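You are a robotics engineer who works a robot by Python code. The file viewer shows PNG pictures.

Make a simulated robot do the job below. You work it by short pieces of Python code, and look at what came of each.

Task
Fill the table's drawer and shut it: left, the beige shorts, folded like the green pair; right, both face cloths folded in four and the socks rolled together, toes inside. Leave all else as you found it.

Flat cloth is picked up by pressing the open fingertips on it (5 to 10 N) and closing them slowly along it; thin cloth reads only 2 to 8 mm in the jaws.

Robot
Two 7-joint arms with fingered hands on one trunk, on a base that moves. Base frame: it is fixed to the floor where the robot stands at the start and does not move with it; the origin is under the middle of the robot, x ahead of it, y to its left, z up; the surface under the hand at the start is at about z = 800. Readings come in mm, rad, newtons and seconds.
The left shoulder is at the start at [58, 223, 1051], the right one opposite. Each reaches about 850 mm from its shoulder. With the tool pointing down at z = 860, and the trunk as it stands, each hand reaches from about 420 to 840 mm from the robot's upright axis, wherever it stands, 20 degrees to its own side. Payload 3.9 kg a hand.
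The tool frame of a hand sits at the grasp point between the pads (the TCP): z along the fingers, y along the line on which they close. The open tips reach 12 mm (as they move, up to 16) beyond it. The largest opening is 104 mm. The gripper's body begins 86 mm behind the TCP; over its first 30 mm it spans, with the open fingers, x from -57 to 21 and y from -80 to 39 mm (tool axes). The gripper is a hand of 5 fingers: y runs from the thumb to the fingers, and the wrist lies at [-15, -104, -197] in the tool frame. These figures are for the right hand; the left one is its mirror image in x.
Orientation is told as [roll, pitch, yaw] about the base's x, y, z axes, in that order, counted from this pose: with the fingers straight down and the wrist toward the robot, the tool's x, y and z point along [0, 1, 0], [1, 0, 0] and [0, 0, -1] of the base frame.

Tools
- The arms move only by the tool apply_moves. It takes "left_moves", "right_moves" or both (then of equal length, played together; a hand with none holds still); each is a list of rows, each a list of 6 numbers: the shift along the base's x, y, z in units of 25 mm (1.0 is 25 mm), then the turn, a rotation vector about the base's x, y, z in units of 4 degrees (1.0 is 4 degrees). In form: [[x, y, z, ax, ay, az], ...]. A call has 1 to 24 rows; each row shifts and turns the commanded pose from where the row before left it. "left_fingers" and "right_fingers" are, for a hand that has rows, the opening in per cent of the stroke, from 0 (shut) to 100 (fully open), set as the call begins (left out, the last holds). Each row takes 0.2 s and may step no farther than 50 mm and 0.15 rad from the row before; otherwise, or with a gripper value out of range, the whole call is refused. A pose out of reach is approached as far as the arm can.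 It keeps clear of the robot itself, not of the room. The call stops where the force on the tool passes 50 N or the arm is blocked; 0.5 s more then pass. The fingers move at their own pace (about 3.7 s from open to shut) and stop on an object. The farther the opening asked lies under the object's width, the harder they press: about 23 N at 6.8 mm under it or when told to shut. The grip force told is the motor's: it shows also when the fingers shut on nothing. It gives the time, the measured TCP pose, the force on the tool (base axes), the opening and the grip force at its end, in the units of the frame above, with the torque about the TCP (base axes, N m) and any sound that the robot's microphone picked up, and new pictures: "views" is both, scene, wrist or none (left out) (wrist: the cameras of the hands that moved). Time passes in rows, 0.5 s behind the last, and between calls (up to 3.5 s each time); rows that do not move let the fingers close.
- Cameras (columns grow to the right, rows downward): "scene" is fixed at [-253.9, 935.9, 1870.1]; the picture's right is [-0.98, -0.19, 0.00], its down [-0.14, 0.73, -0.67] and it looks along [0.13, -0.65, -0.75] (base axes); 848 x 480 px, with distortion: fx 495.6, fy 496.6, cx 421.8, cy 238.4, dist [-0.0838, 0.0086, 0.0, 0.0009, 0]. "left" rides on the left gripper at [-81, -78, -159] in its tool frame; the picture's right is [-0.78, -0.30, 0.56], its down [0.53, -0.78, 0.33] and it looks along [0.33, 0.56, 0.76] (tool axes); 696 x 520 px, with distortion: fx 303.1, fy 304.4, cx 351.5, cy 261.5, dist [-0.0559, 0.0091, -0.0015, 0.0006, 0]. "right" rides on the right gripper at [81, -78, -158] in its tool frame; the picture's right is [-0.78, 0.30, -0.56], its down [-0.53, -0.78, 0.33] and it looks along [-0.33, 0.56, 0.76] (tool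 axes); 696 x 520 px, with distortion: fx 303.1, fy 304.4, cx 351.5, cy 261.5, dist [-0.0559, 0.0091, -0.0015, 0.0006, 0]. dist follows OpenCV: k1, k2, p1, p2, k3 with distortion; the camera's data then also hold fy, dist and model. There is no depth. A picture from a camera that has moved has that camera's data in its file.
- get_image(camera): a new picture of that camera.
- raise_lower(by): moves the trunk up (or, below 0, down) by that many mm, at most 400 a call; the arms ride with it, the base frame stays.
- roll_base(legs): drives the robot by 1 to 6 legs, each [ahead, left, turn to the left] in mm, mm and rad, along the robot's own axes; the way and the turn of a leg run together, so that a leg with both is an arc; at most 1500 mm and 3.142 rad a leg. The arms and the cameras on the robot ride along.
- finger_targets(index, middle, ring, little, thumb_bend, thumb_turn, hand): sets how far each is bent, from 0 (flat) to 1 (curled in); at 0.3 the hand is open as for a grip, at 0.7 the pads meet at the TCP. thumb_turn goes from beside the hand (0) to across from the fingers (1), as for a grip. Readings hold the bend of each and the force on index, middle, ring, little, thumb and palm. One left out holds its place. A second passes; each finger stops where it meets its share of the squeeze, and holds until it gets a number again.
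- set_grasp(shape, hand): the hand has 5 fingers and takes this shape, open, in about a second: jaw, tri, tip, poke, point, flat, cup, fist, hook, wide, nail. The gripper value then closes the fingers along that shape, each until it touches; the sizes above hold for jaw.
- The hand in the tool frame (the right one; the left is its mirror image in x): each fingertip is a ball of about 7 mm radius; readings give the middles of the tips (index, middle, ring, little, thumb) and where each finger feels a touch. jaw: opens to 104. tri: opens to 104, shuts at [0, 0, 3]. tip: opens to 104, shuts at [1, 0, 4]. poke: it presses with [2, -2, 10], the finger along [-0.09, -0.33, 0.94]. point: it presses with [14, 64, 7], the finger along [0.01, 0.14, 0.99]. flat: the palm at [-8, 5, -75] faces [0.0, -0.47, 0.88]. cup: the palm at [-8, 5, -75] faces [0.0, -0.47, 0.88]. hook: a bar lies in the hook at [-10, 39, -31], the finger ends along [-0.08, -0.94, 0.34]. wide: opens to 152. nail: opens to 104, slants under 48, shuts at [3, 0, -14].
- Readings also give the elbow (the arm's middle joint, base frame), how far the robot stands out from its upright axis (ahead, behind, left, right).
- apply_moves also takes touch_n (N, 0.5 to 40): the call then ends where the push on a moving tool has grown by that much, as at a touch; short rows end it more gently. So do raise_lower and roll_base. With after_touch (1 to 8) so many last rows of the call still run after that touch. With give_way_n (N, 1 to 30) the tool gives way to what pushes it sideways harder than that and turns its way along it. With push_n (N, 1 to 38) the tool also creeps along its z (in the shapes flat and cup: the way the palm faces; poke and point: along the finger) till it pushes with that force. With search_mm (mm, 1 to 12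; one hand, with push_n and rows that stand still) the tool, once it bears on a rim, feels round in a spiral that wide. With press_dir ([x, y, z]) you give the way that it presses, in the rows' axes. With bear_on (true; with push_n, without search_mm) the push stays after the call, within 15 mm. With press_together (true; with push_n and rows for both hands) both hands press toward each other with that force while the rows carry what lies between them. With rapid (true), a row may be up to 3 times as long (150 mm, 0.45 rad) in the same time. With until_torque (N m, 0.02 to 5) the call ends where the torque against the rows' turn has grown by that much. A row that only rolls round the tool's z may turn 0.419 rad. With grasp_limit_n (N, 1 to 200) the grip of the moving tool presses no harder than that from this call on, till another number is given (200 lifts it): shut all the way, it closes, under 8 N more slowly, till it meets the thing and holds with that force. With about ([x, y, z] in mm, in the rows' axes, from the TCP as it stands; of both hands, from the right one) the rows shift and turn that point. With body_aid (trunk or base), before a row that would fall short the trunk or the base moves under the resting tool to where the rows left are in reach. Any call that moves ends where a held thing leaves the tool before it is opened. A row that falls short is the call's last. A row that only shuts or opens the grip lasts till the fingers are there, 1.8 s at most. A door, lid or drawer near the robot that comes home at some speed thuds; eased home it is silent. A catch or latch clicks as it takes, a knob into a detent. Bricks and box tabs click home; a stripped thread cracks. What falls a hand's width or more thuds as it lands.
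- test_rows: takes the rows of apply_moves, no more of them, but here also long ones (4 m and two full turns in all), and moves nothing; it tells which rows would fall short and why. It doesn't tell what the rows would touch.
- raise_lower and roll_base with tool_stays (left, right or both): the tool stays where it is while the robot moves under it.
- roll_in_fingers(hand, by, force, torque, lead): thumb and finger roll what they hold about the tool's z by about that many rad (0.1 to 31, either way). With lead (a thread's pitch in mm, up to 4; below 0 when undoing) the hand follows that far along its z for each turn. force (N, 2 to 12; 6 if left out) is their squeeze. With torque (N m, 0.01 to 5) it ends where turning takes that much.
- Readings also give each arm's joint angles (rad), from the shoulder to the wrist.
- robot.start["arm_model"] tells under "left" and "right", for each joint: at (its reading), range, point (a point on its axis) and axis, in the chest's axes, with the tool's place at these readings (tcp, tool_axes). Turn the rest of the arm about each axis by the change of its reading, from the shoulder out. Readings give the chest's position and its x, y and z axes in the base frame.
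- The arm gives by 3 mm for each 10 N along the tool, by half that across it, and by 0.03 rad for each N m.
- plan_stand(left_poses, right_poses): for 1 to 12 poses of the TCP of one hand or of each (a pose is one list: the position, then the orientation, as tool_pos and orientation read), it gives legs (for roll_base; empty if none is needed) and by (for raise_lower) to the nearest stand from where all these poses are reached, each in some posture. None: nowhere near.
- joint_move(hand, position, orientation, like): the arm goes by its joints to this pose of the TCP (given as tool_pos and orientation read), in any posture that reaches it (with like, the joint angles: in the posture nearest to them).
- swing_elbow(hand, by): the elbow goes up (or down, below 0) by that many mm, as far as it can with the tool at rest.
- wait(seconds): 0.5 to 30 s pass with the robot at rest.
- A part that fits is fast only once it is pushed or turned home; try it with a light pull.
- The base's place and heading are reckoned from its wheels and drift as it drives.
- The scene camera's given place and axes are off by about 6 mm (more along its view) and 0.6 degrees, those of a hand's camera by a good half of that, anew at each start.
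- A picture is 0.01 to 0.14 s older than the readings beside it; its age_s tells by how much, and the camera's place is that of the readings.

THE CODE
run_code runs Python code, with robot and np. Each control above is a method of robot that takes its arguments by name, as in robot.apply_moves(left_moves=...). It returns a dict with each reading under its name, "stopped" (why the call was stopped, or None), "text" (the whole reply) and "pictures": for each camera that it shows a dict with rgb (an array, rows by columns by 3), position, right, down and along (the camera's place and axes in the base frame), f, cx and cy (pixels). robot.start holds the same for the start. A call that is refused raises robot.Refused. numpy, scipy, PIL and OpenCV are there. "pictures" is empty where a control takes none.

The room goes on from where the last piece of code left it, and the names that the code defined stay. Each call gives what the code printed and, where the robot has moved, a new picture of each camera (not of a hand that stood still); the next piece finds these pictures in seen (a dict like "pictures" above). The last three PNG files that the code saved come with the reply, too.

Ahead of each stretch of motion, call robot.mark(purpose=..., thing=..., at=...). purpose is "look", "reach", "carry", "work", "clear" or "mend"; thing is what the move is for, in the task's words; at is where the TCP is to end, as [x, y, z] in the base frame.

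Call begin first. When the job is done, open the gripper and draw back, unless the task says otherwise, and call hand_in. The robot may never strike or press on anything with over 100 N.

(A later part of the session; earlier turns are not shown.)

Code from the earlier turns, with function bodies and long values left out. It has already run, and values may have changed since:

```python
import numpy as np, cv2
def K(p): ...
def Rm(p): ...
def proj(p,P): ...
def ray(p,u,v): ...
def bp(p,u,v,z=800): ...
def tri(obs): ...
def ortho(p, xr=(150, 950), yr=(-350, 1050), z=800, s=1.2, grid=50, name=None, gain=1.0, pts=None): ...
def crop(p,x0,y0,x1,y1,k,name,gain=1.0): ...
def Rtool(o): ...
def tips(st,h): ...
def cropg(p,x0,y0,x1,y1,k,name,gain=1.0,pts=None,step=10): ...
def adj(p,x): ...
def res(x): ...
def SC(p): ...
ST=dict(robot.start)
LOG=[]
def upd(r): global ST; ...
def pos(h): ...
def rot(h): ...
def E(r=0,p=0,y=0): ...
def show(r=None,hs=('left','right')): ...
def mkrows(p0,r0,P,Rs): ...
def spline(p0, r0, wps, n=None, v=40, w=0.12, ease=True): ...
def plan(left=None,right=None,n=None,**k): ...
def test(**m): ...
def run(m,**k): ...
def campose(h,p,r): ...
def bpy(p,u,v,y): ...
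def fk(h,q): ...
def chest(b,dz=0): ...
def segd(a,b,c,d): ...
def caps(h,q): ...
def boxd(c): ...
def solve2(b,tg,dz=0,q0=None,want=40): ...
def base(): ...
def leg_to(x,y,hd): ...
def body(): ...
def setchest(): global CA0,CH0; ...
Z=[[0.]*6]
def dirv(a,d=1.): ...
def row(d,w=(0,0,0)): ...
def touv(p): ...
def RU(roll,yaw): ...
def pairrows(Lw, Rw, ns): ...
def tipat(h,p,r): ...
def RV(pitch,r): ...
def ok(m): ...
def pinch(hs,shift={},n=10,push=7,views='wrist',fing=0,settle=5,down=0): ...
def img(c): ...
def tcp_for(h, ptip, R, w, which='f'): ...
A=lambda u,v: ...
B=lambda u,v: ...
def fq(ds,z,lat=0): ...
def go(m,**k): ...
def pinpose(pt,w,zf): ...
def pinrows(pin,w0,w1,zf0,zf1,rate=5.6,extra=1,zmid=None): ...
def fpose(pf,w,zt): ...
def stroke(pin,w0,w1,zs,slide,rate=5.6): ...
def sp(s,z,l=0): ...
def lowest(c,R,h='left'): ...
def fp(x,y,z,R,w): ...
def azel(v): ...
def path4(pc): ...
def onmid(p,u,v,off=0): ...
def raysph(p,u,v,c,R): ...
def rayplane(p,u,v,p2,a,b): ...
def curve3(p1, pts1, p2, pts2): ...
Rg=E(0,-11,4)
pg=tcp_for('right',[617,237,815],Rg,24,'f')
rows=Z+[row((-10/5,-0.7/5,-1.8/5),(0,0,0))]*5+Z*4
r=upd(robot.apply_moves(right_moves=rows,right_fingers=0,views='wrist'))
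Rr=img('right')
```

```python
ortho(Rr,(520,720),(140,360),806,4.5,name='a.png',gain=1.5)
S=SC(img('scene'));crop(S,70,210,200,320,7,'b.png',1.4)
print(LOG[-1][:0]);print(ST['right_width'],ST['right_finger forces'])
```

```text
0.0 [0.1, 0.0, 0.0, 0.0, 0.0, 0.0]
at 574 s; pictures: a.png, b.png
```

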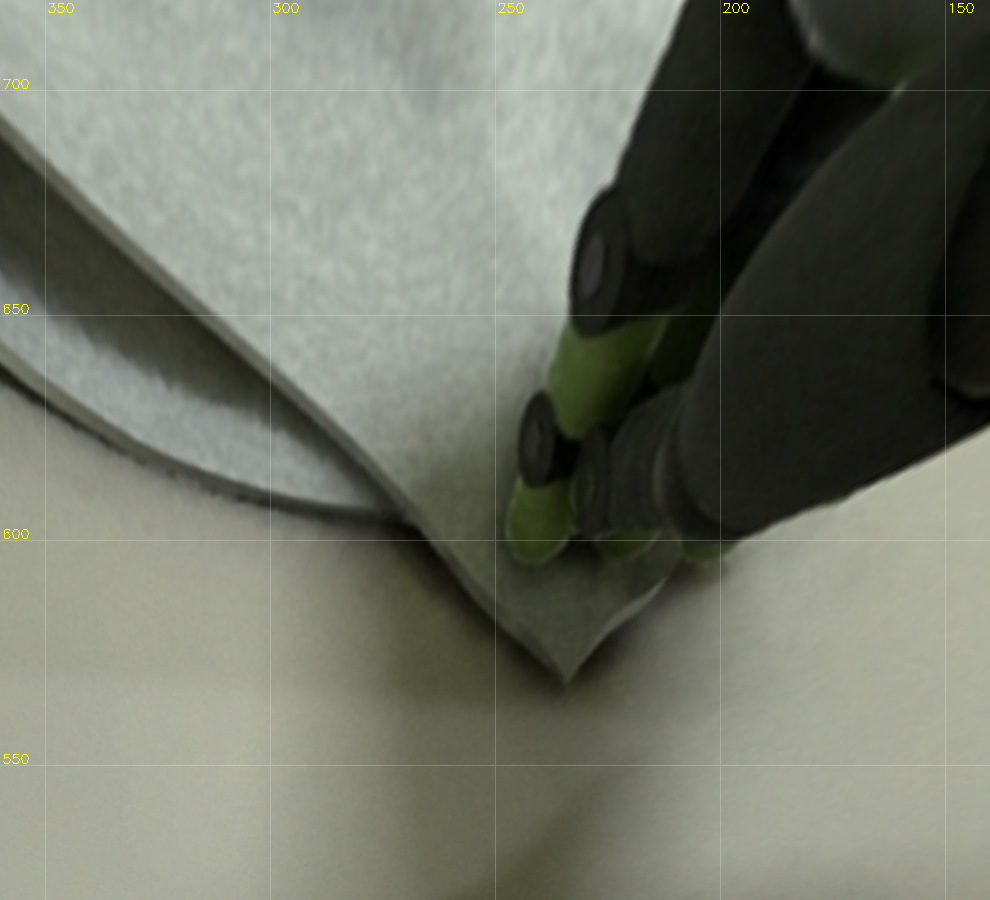

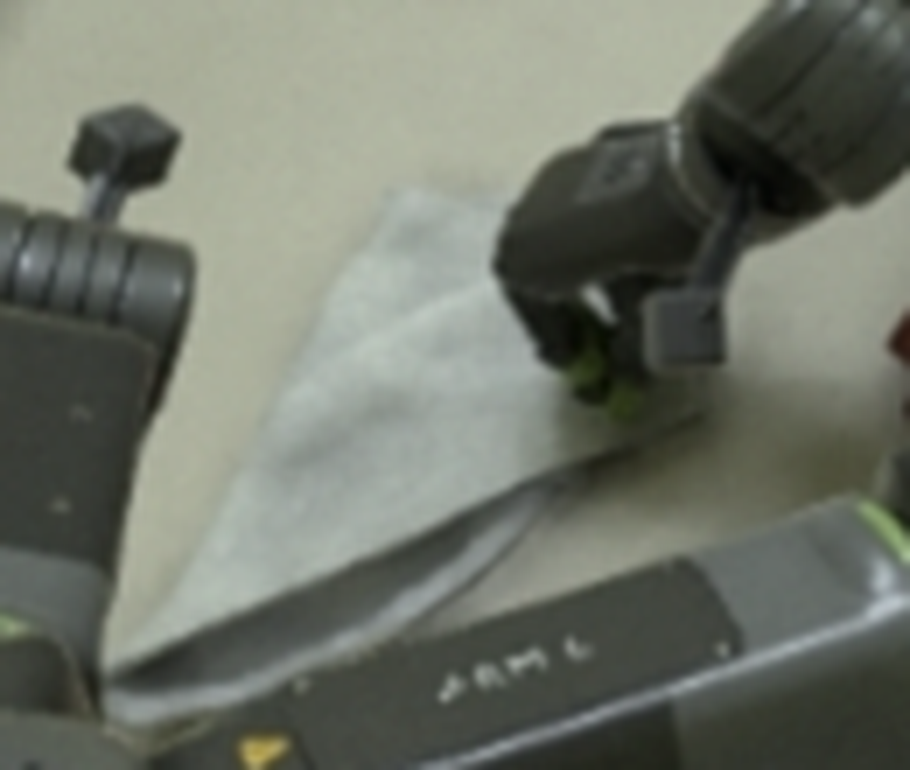

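```python
def scoop_pose(h,pf,w,zt,yaw):
    d=w+15;R=E(0,-np.degrees(np.arcsin(np.clip((pf[2]-zt+1.5)/d,-1,1))),yaw)
    return tcp_for(h,pf,R,w,'f'),R
pf=np.array([596,236,815.2])
robot.mark(purpose='mend',thing='white face cloth',at=[590,236,815])
a=scoop_pose('right',pf+[0,0,8],6,822,4);b=scoop_pose('right',pf+[0,0,8],27,822,4);c=scoop_pose('right',pf,27,809.5,4)
r=go(pairrows(None,[a,b,b,c],[2,4,1,3]),right_fingers=26);show(r,['right']);print(tips(ST,'right').round(1)[[0,1,4]])
for w in (19,11):
    c=scoop_pose('right',pf,w,809.3,4)
    m=pairrows(None,[c],[2]);r=upd(robot.apply_moves(right_moves=m['right_moves']+Z,right_fingers=w/1.04));show(r,['right']);print(tips(ST,'right').round(1)[[0,1,4]])
Rr=img('right');crop(Rr,260,240,420,400,6,'b.png',1.8)
```

```text
right pos [573.2, 235.5, 815.5] ori [ 0.1 -9.5  4.1] F [-1.7, -1.3, 10.4] w 27.7 g 0.1 ff [0.0, 0.1, 0.0, 0.0, 9.0, 0.1] elb [479.0, -88.0, 949.0]
[[594.  243.4 814.7]
 [594.4 225.8 815.2]
 [554.2 233.5 808.4]]
right pos [580.1, 234.1, 811.7] ori [ -0.2 -12.6   3.8] F [-0.8, -0.5, 4.2] w 12.9 g 6.6 ff [0.1, 0.1, 0.0, 0.0, 0.0, 0.1] elb [478.0, -89.0, 948.0]
[[590.7 239.7 811. ]
 [592.  224.6 812.5]
 [581.  234.8 815. ]]
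right pos [583.1, 234.8, 814.4] ori [  0.1 -16.3   4.2] F [-0.7, -0.6, 3.0] w 9.1 g 0.7 ff [0.1, 0.0, 0.0, 0.0, 1.9, 0.1] elb [478.0, -91.0, 947.0]
[[593.7 241.1 812.6]
 [595.4 225.2 814.6]
 [575.5 235.5 810. ]]
at 578 s; pictures: scene, right, b.png
```

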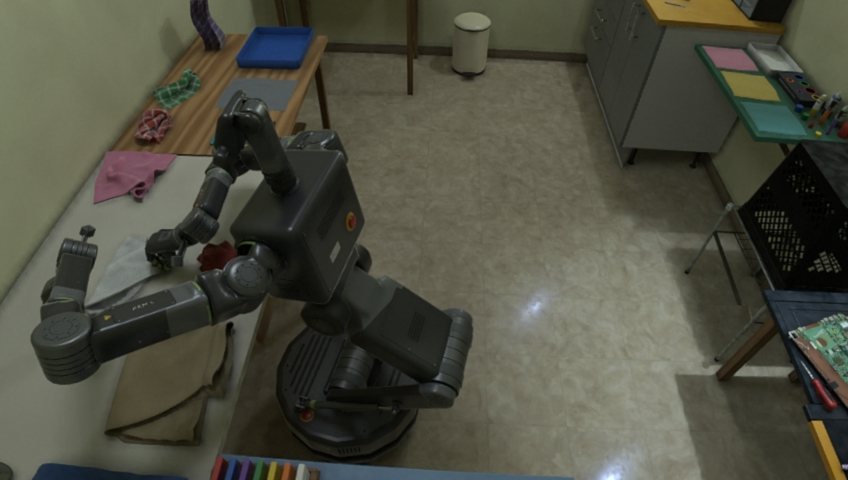

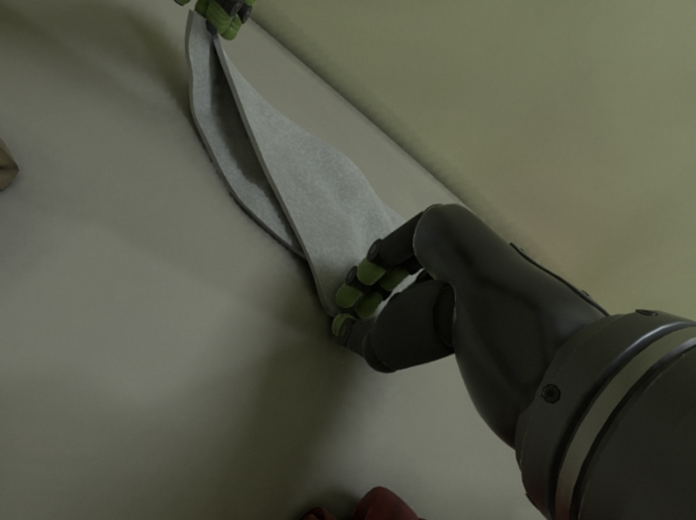

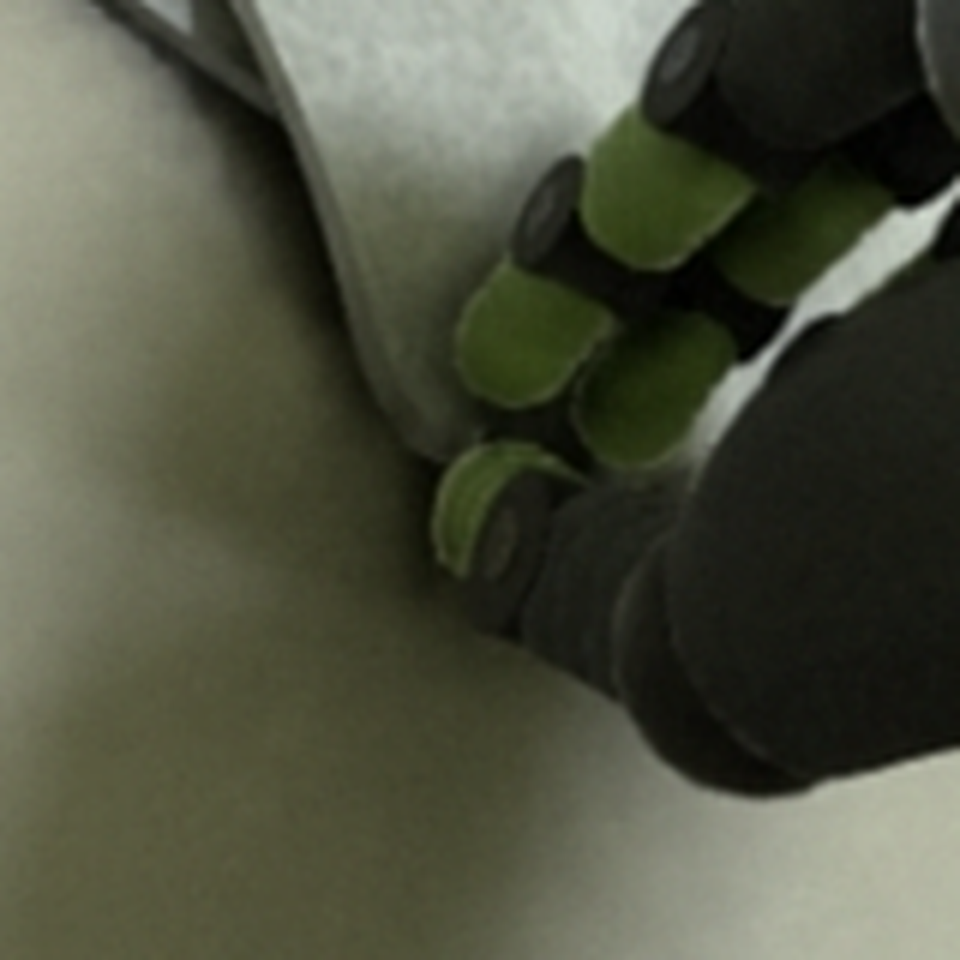

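```python
c=scoop_pose('right',pf+[-1,0,-1],2,809.3,4)
m=pairrows(None,[c],[2]);r=upd(robot.apply_moves(right_moves=m['right_moves']+Z*3,right_fingers=0));show(r,['right']);print(tips(ST,'right').round(1)[[0,1,4]])
p=pos('right')
r=go(pairrows(None,[(p+[10,-5,50],E(0,-12,8))],[4]),views='wrist');show(r,['right'])
Rr=img('right');crop(Rr,240,220,420,400,5,'b.png',1.8)
```

```text
right pos [586.3, 235.6, 813.7] ori [ -0.1 -22.3   4.2] F [-0.4, -0.5, 1.3] w 2.9 g 22.7 ff [0.0, 0.0, 0.0, 0.0, 0.0, 0.1] elb [477.0, -89.0, 945.0]
[[593.1 244.1 813.1]
 [592.1 224.8 813.3]
 [588.4 235.8 816.5]]
STOPPED: stopped in row 4 (right hand): the held thing left the tool; the commanded pose is now the measured one
STOPPED: stopped in row 4 (right hand): the held thing left the tool; the commanded pose is now the measured one
right pos [597.0, 230.9, 863.6] ori [  0.  -12.2   8. ] F [-0.7, -0.8, 0.7] w 0.4 g 22.6 ff [0.0, 0.0, 0.0, 0.1, 0.0, 0.0] elb [484.0, -102.0, 978.0]
at 581 s; pictures: scene, right, b.png
```

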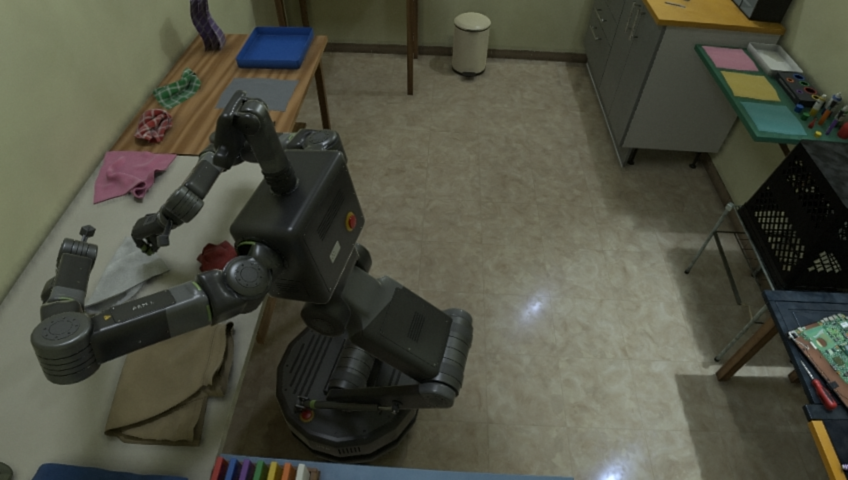

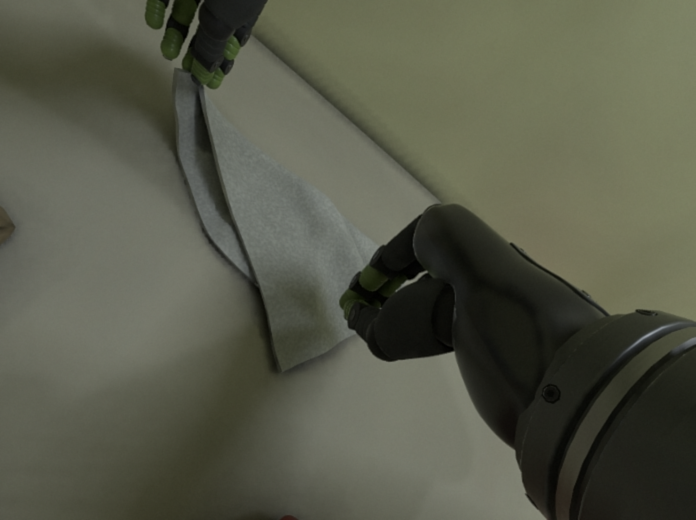

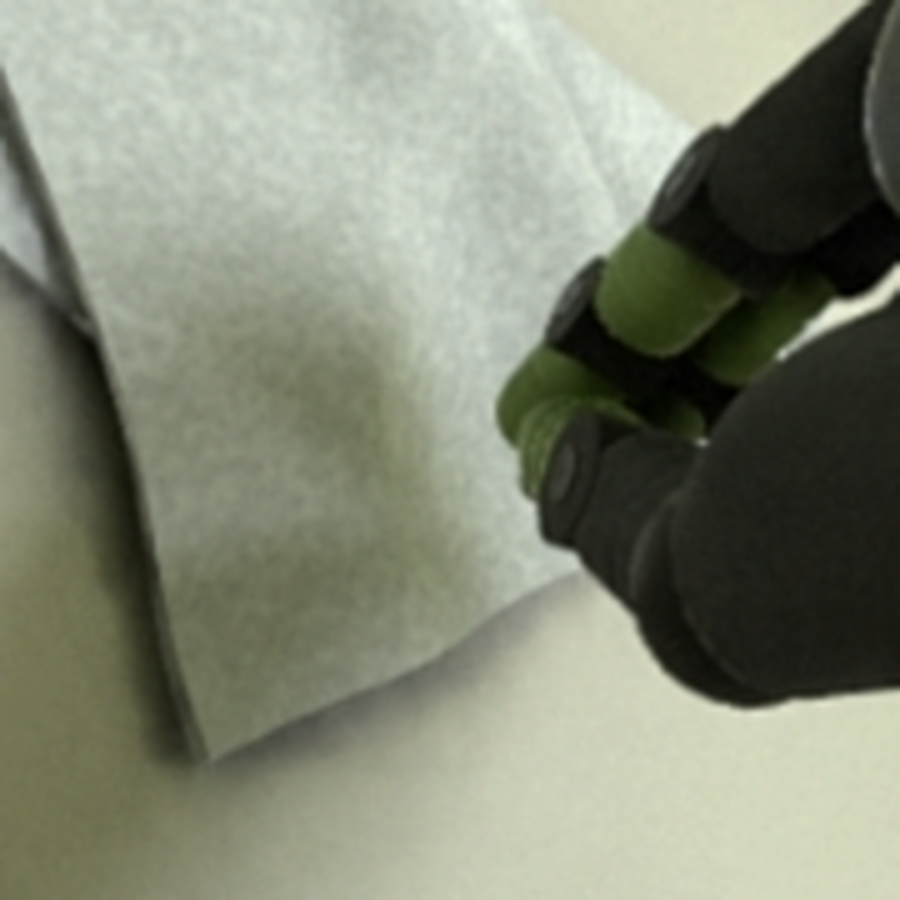

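```python
ortho(Rr,(520,720),(140,360),806,4.5,name='a.png',gain=1.5)
for yw in (115,125,135):
    R=E(0,3,yw);p=tcp_for('right',[594,240,813],R,28,'t')
    m=pairrows(None,[(p+[0,0,50],E(0,0,70)),(p+[0,0,40],R),(p,R)],[8,9,3]);print(yw,p.round(),robot.test_rows(**m)['text'][:200].split('\n')[0])
print(ST['right_joint angles'])
```

```text
115 [585. 260. 814.] every row is in reach
125 [581. 258. 814.] every row is in reach
135 [578. 256. 814.] every row is in reach
[1.548, 0.143, -1.412, 2.005, 0.567, -1.719, 1.435]
at 581 s; pictures: scene, a.png
```

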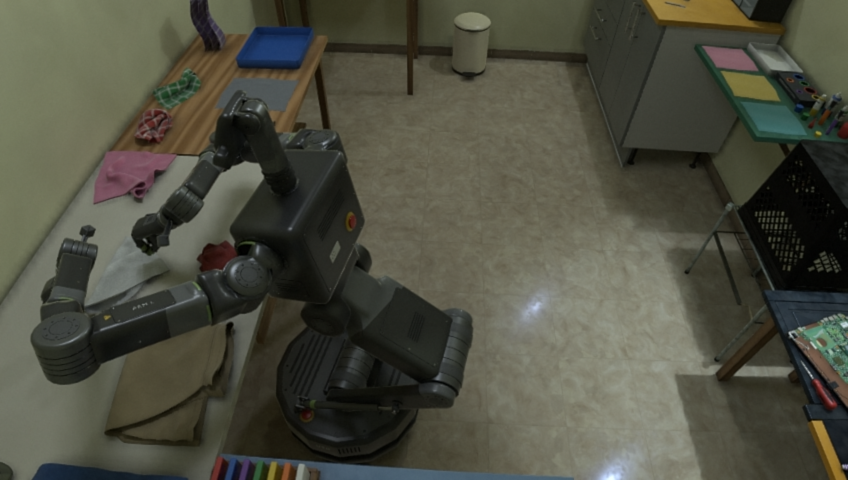

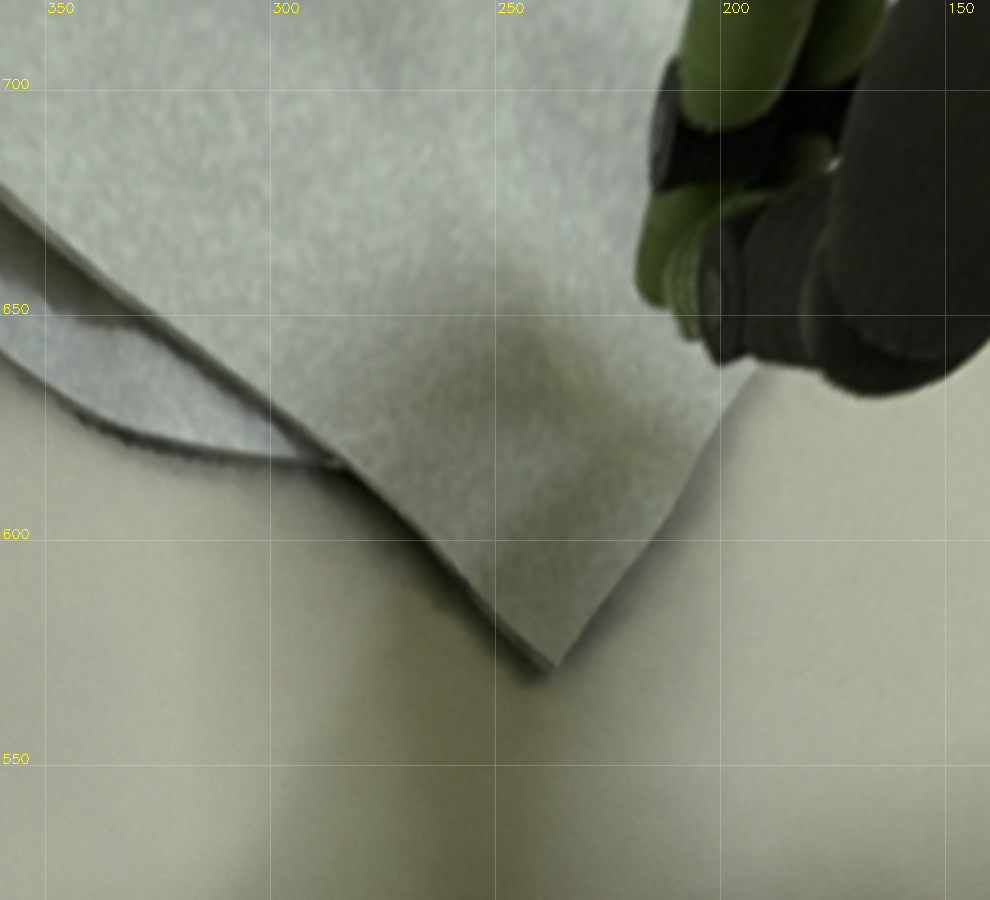

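```python
Rg=E(0,3,132);pg=tcp_for('right',[600.5,236.5,813],Rg,29,'t');print(pg)
robot.mark(purpose='mend',thing='white face cloth',at=[float(a) for a in pg])
r=go(pairrows(None,[(pg+[4,-8,50],E(0,-2,75)),(pg+[0,0,32],Rg),(pg+[0,0,6],Rg)],[9,8,3]),right_fingers=28,views='wrist');show(r,['right']);print(tips(ST,'right').round(1))
Rr=img('right');ortho(Rr,(520,720),(140,360),806,4.5,name='a.png',gain=1.5)
```

```text
[585.39515513 253.27562974 813.81970005]
right pos [585.3, 253.0, 820.2] ori [1.000e-01 2.600e+00 1.319e+02] F [-0.1, 0.8, -0.3] w 29.0 g 0.0 ff [0.0, 0.0, 0.0, 0.0, 0.0, 0.1] elb [489.0, -58.0, 981.0]
[[567.3 264.4 815.1]
 [579.8 276.1 816.9]
 [591.3 287.6 818.2]
 [600.3 299.  831.2]
 [601.  236.2 818.3]]
at 586 s; pictures: scene, right, a.png
```

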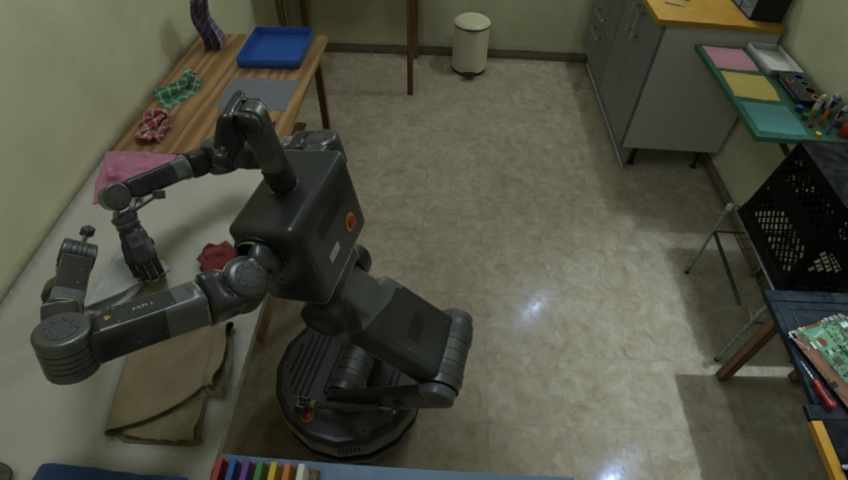

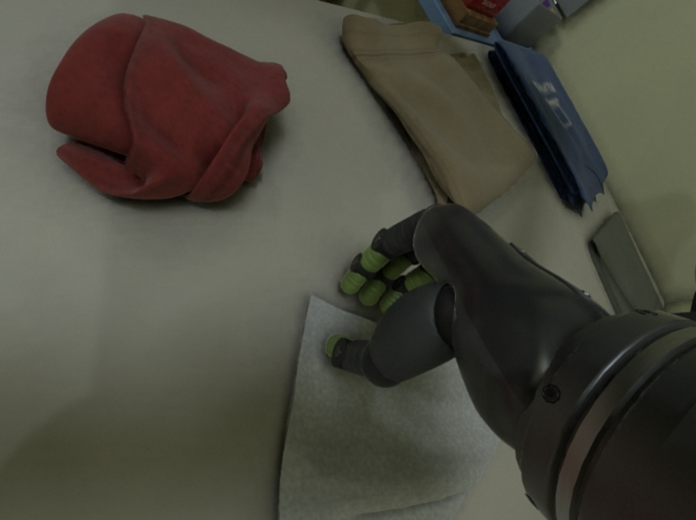

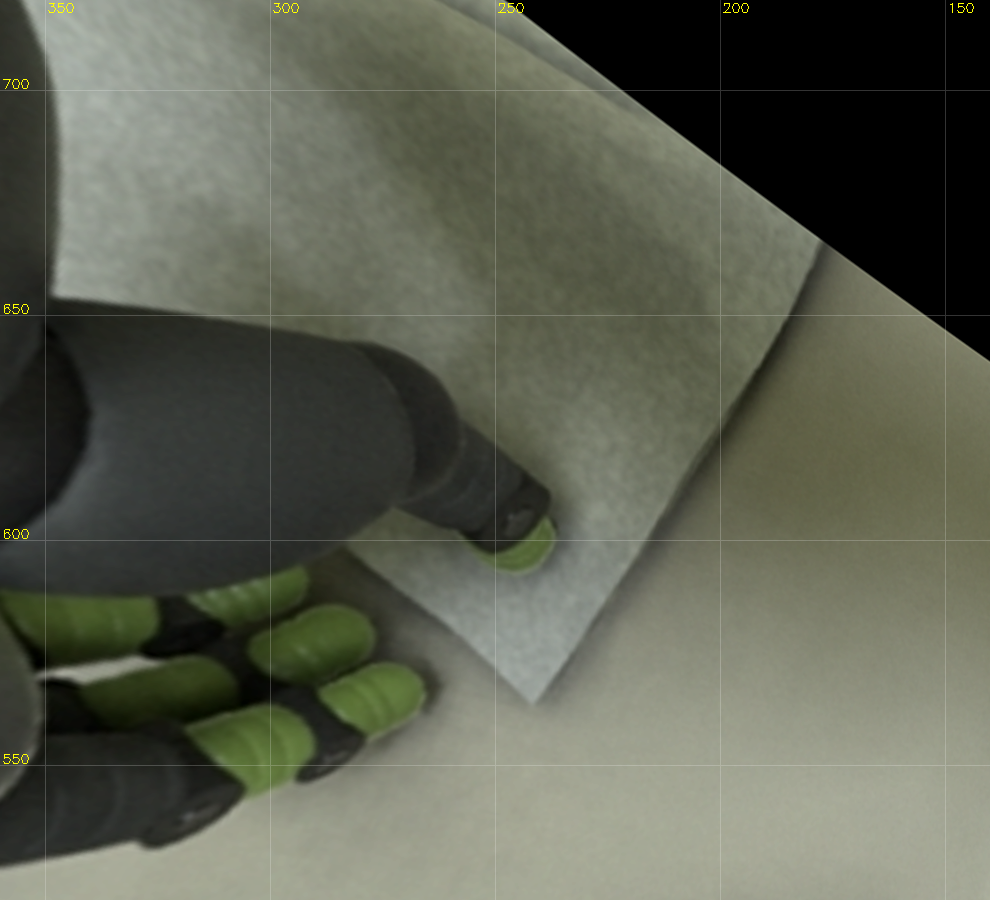

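```python
RollBack=Rr;crop(Rr,30,0,310,220,3.6,'c.png',1.9)
r=go(pairrows(None,[(np.array([583.5,254,816.]),Rg)],[2]))
r=pinch(['right'],shift={'right':dirv(312,12)},n=6,push=6,settle=4)
print(tips(ST,'right').round())
p=pos('right')
robot.mark(purpose='work',thing='white face cloth',at=[700,170,1120])
r=go(pairrows(None,[(p+[18,-10,60],E(0,0,125))],[4]),views='wrist');show(r,['right'])
```

```text
right pos [583.8, 253.5, 814.5] ori [-1.000e-01  3.500e+00  1.319e+02] F [0.8, 0.3, 6.0] w 29.4 g 0.1 ff [0.0, 0.0, 0.1, 0.0, 0.0, 0.1] elb [489.0, -58.0, 979.0]
right pos [591.3, 246.0, 813.1] ori [-1.000e-01  3.400e+00  1.321e+02] F [-0.1, 2.4, 3.7] w 0.0 g 22.8 ff [0.1, 0.0, 0.0, 0.1, 0.1, 0.1] elb [489.0, -60.0, 978.0]
[[587. 239. 812.]
 [597. 252. 809.]
 [611. 264. 813.]
 [621. 276. 827.]
 [594. 246. 814.]]
right pos [609.7, 234.6, 871.7] ori [  0.2  -0.2 125. ] F [-0.2, 0.9, -0.3] w 0.0 g 22.7 ff [0.0, 0.0, 0.0, 0.1, 0.0, 0.1] elb [491.0, -71.0, 1001.0]
at 592 s; pictures: scene, right, c.png
```

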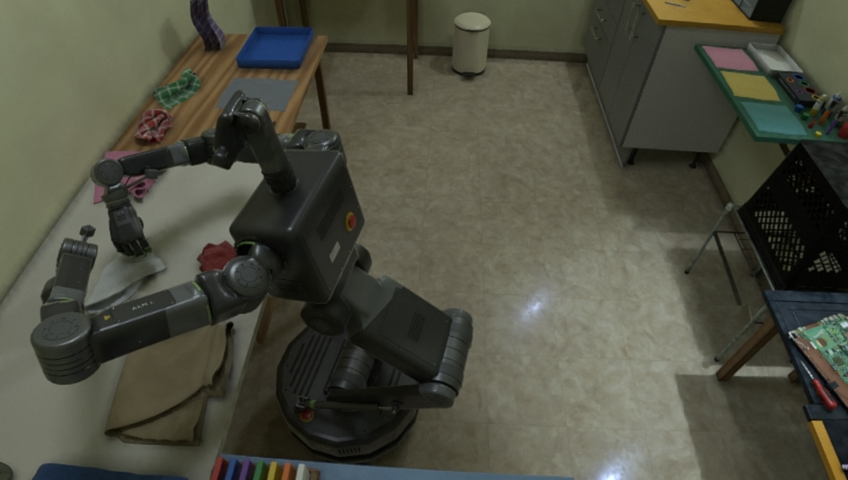

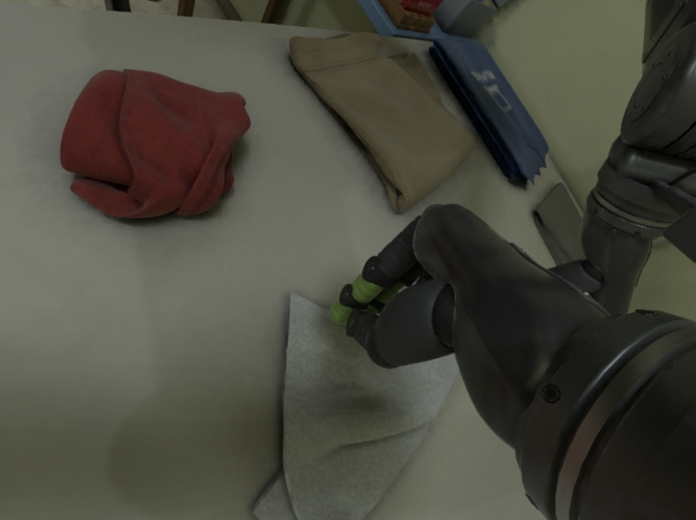

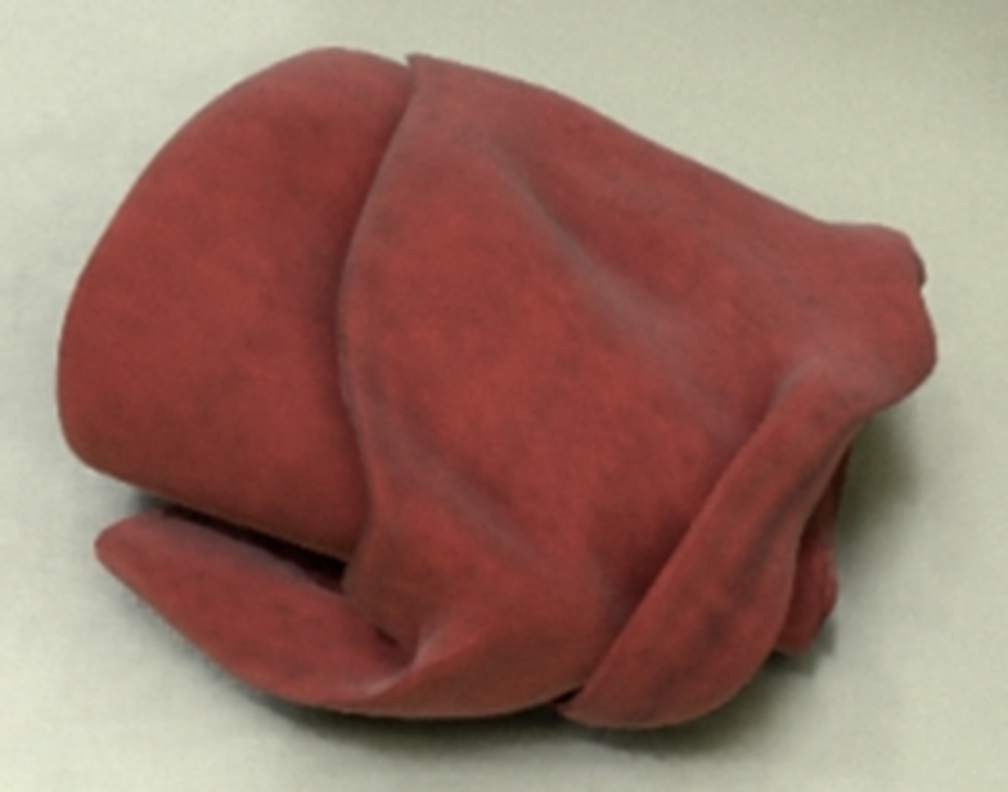

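```python
Rr=img('right');ortho(Rr,(520,760),(120,360),806,4,name='a.png',gain=1.6)
S=SC(img('scene'));crop(S,70,210,200,320,7,'b.png',1.4)
```

```text
at 592 s; pictures: a.png, b.png
```

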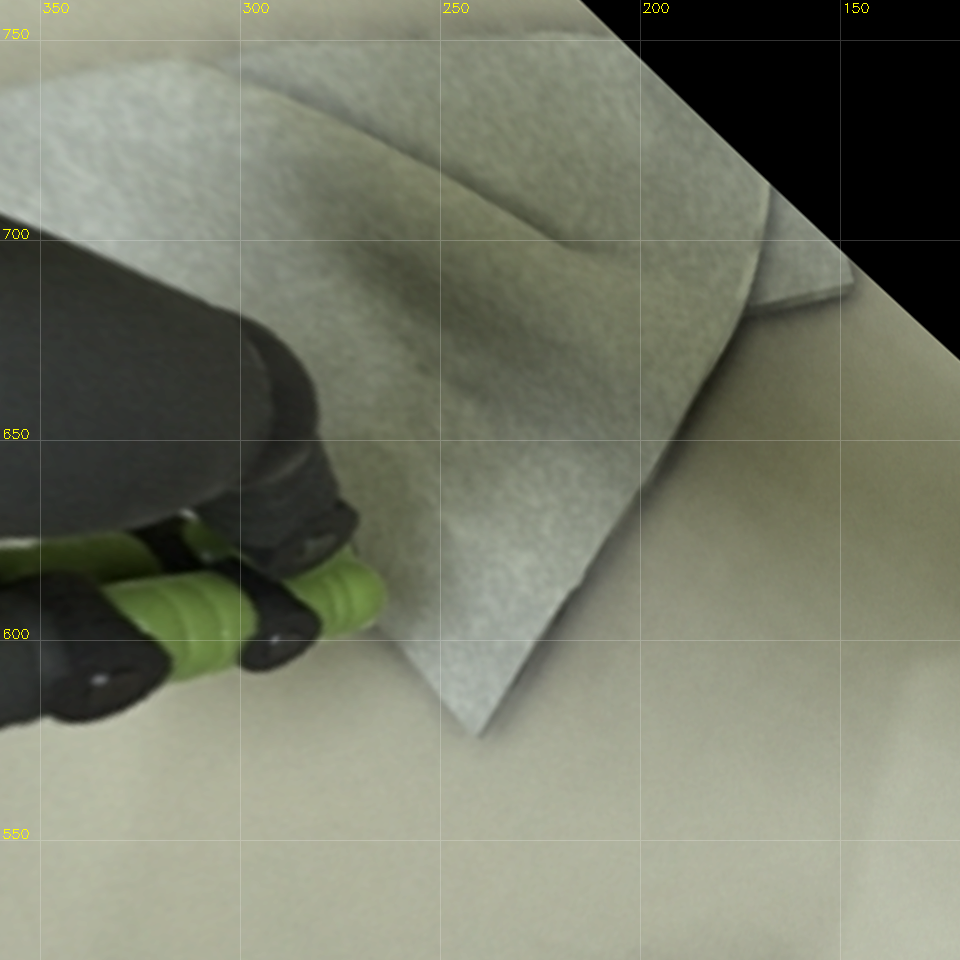

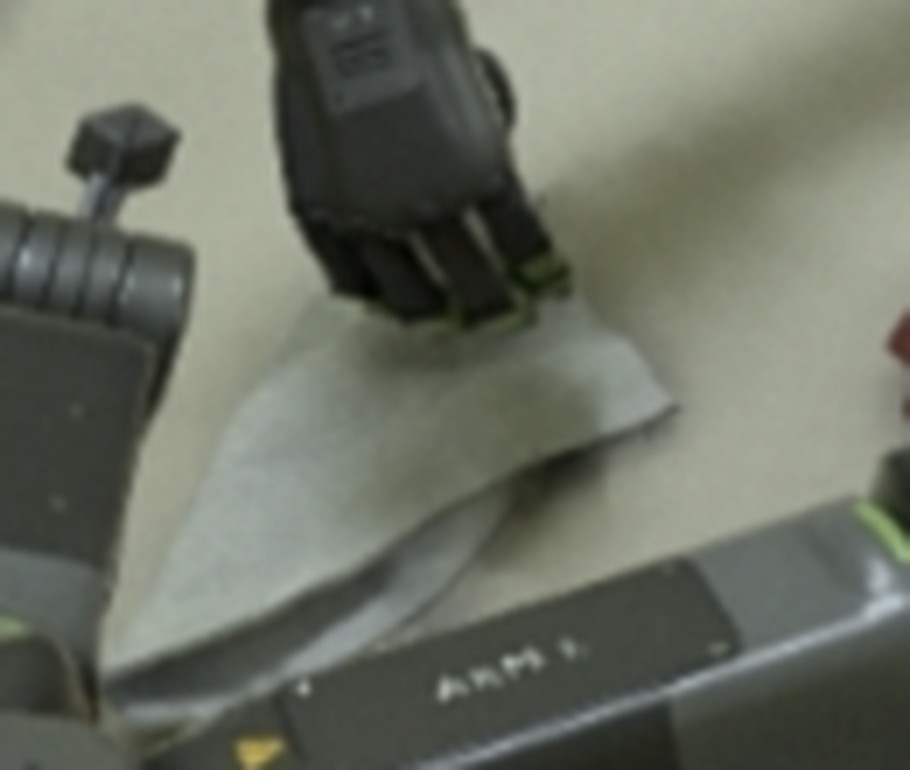

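```python
Rg=E(0,-1,132);pg=tcp_for('right',[620.5,221.5,813],Rg,27,'t');print(pg)
robot.mark(purpose='mend',thing='white face cloth',at=[float(a) for a in pg])
r=go(pairrows(None,[(pg+[0,0,32],Rg),(pg+[0,0,7],Rg)],[5,3]),right_fingers=26,views='wrist');show(r,['right']);print(tips(ST,'right').round(1))
Rr=img('right');ortho(Rr,(540,700),(160,320),806,5.5,name='a.png',gain=1.6)
```

```text
[606.13923895 237.44924095 815.37492213]
right pos [606.5, 237.0, 822.1] ori [ -0.3  -0.8 131.9] F [0.1, 0.2, -0.3] w 25.9 g 0.1 ff [0.0, 0.1, 0.0, 0.1, 0.0, 0.0] elb [488.0, -61.0, 978.0]
[[588.6 248.3 818. ]
 [601.3 259.6 818.2]
 [612.2 270.7 822.6]
 [622.9 282.6 833.7]
 [620.7 220.4 819. ]]
at 594 s; pictures: scene, right, a.png
```

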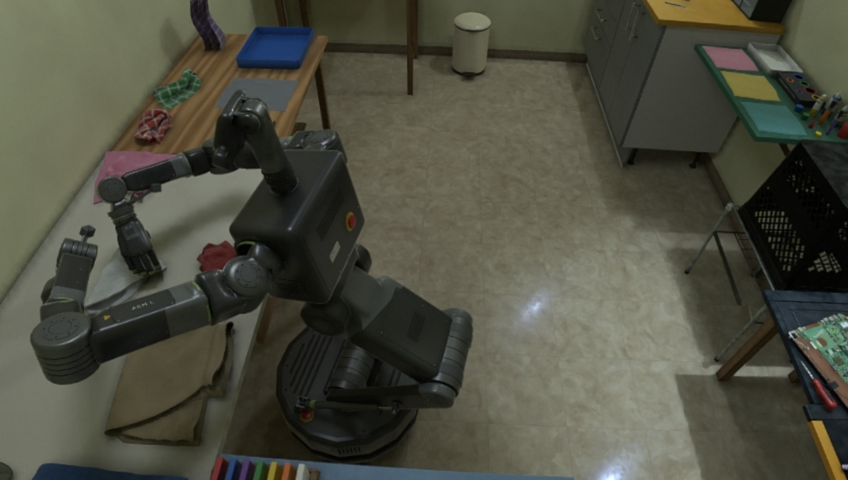

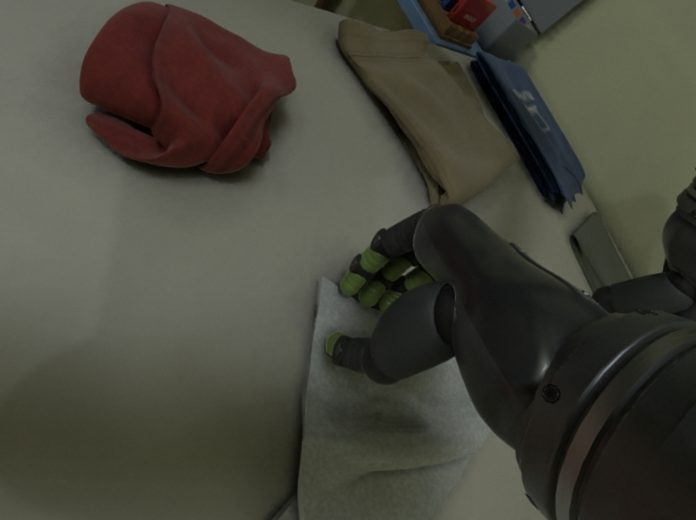

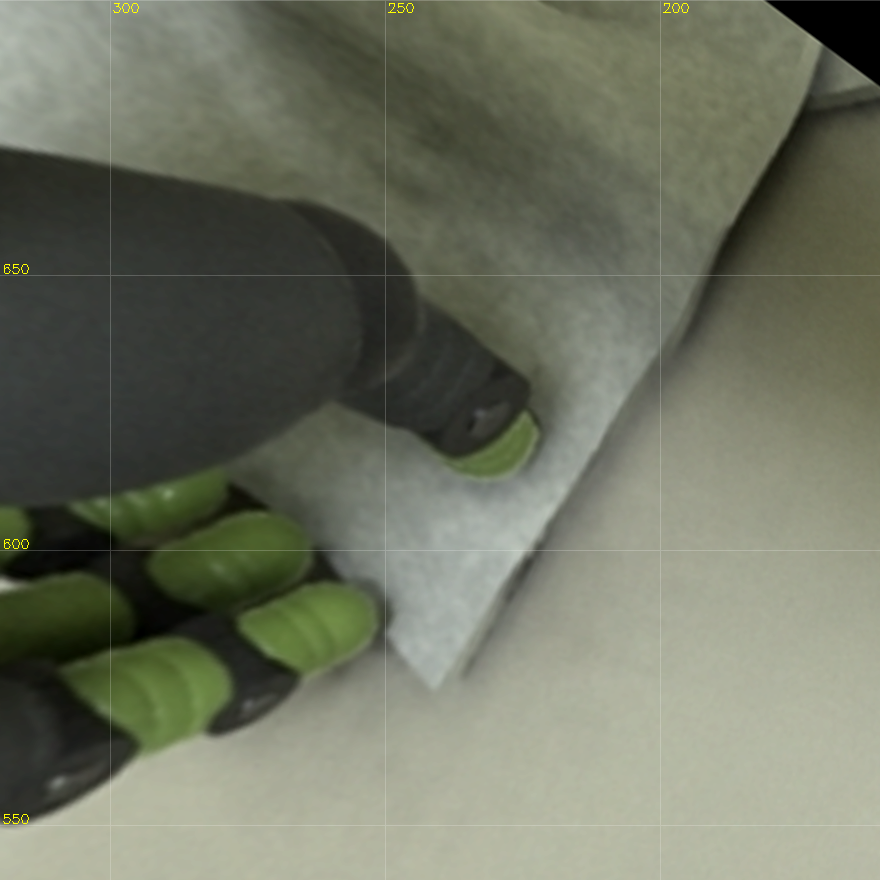

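```python
r=go(pairrows(None,[(np.array([610.5,235.5,816.]),Rg)],[3]))
r=pinch(['right'],shift={'right':dirv(132,7)},n=5,push=7,settle=5)
print(tips(ST,'right').round())
Rr=img('right');crop(Rr,260,240,420,400,6,'b.png',1.9)
```

```text
right pos [609.8, 236.2, 813.3] ori [  0.2  -1.1 132. ] F [-0.2, 0.9, 4.9] w 26.7 g 3.9 ff [0.0, 0.1, 0.0, 0.0, 0.1, 0.0] elb [488.0, -57.0, 975.0]
right pos [606.0, 241.1, 815.0] ori [  0.2  -1.2 131.9] F [-0.1, 0.7, 6.7] w 9.4 g 23.3 ff [0.1, 0.0, 0.0, 0.0, 0.0, 0.0] elb [488.0, -55.0, 974.0]
[[593. 244. 811.]
 [607. 257. 811.]
 [622. 266. 814.]
 [632. 275. 827.]
 [609. 235. 814.]]
at 599 s; pictures: scene, right, b.png
```

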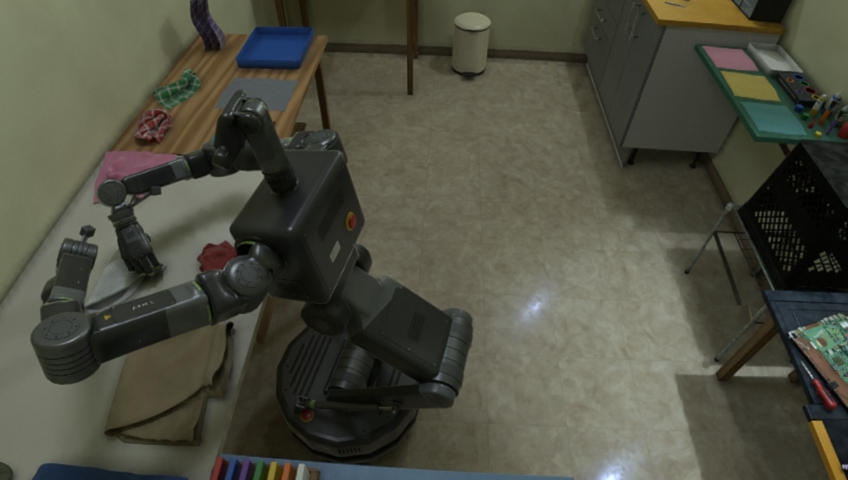

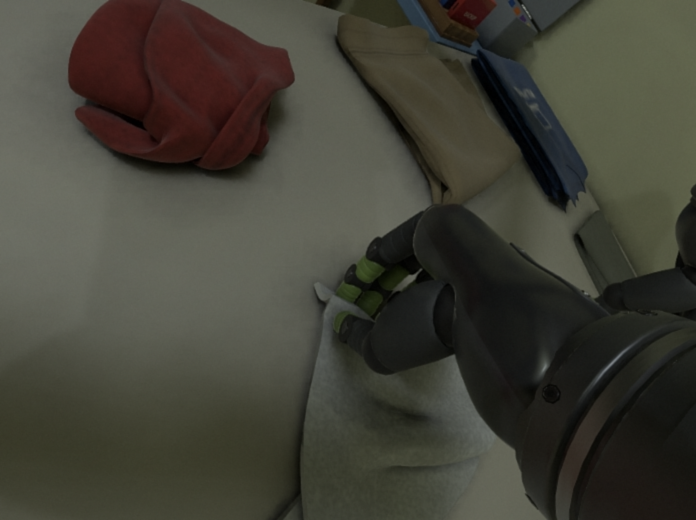

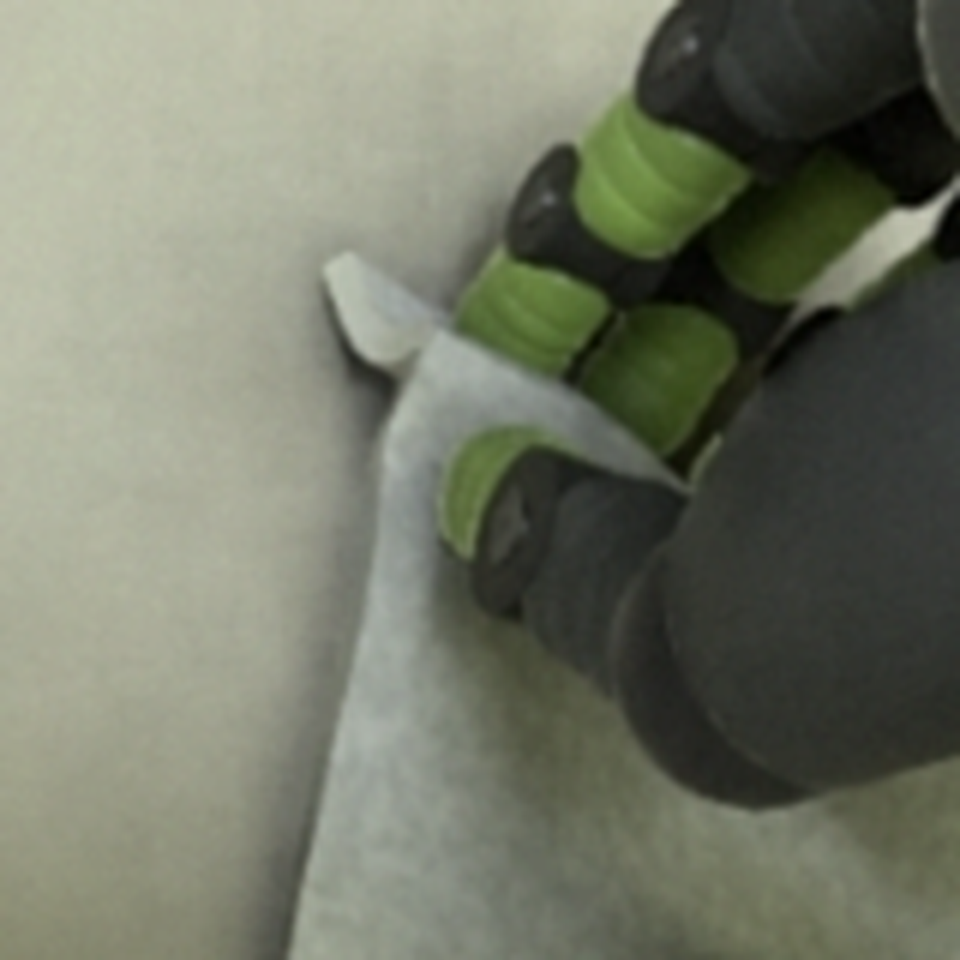

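```python
robot.mark(purpose='work',thing='white face cloth',at=[640,190,1120])
r=go(pairrows([(np.array([700,422,875.]),None)],[(np.array([622,228,885.]),E(0,-1,122))],[4]),views='both');show(r)
S=SC(img('scene'));crop(S,70,190,200,320,7,'b.png',1.4)
```

```text
left pos [699.7, 421.8, 875.5] ori [-0.2  0.1 17.7] F [0.2, 0.0, 0.2] w 0.0 g 23.0 ff [0.0, 0.0, 0.0, 0.0, 0.1, 0.0] elb [413.0, 640.0, 1136.0]
right pos [621.2, 227.5, 881.8] ori [ -0.2  -0.8 122.3] F [-0.1, 1.0, -0.3] w 7.7 g 22.9 ff [0.0, 0.0, 0.1, 0.0, 0.1, 0.1] elb [491.0, -75.0, 1004.0]
at 600 s; pictures: scene, right, left, b.png
```

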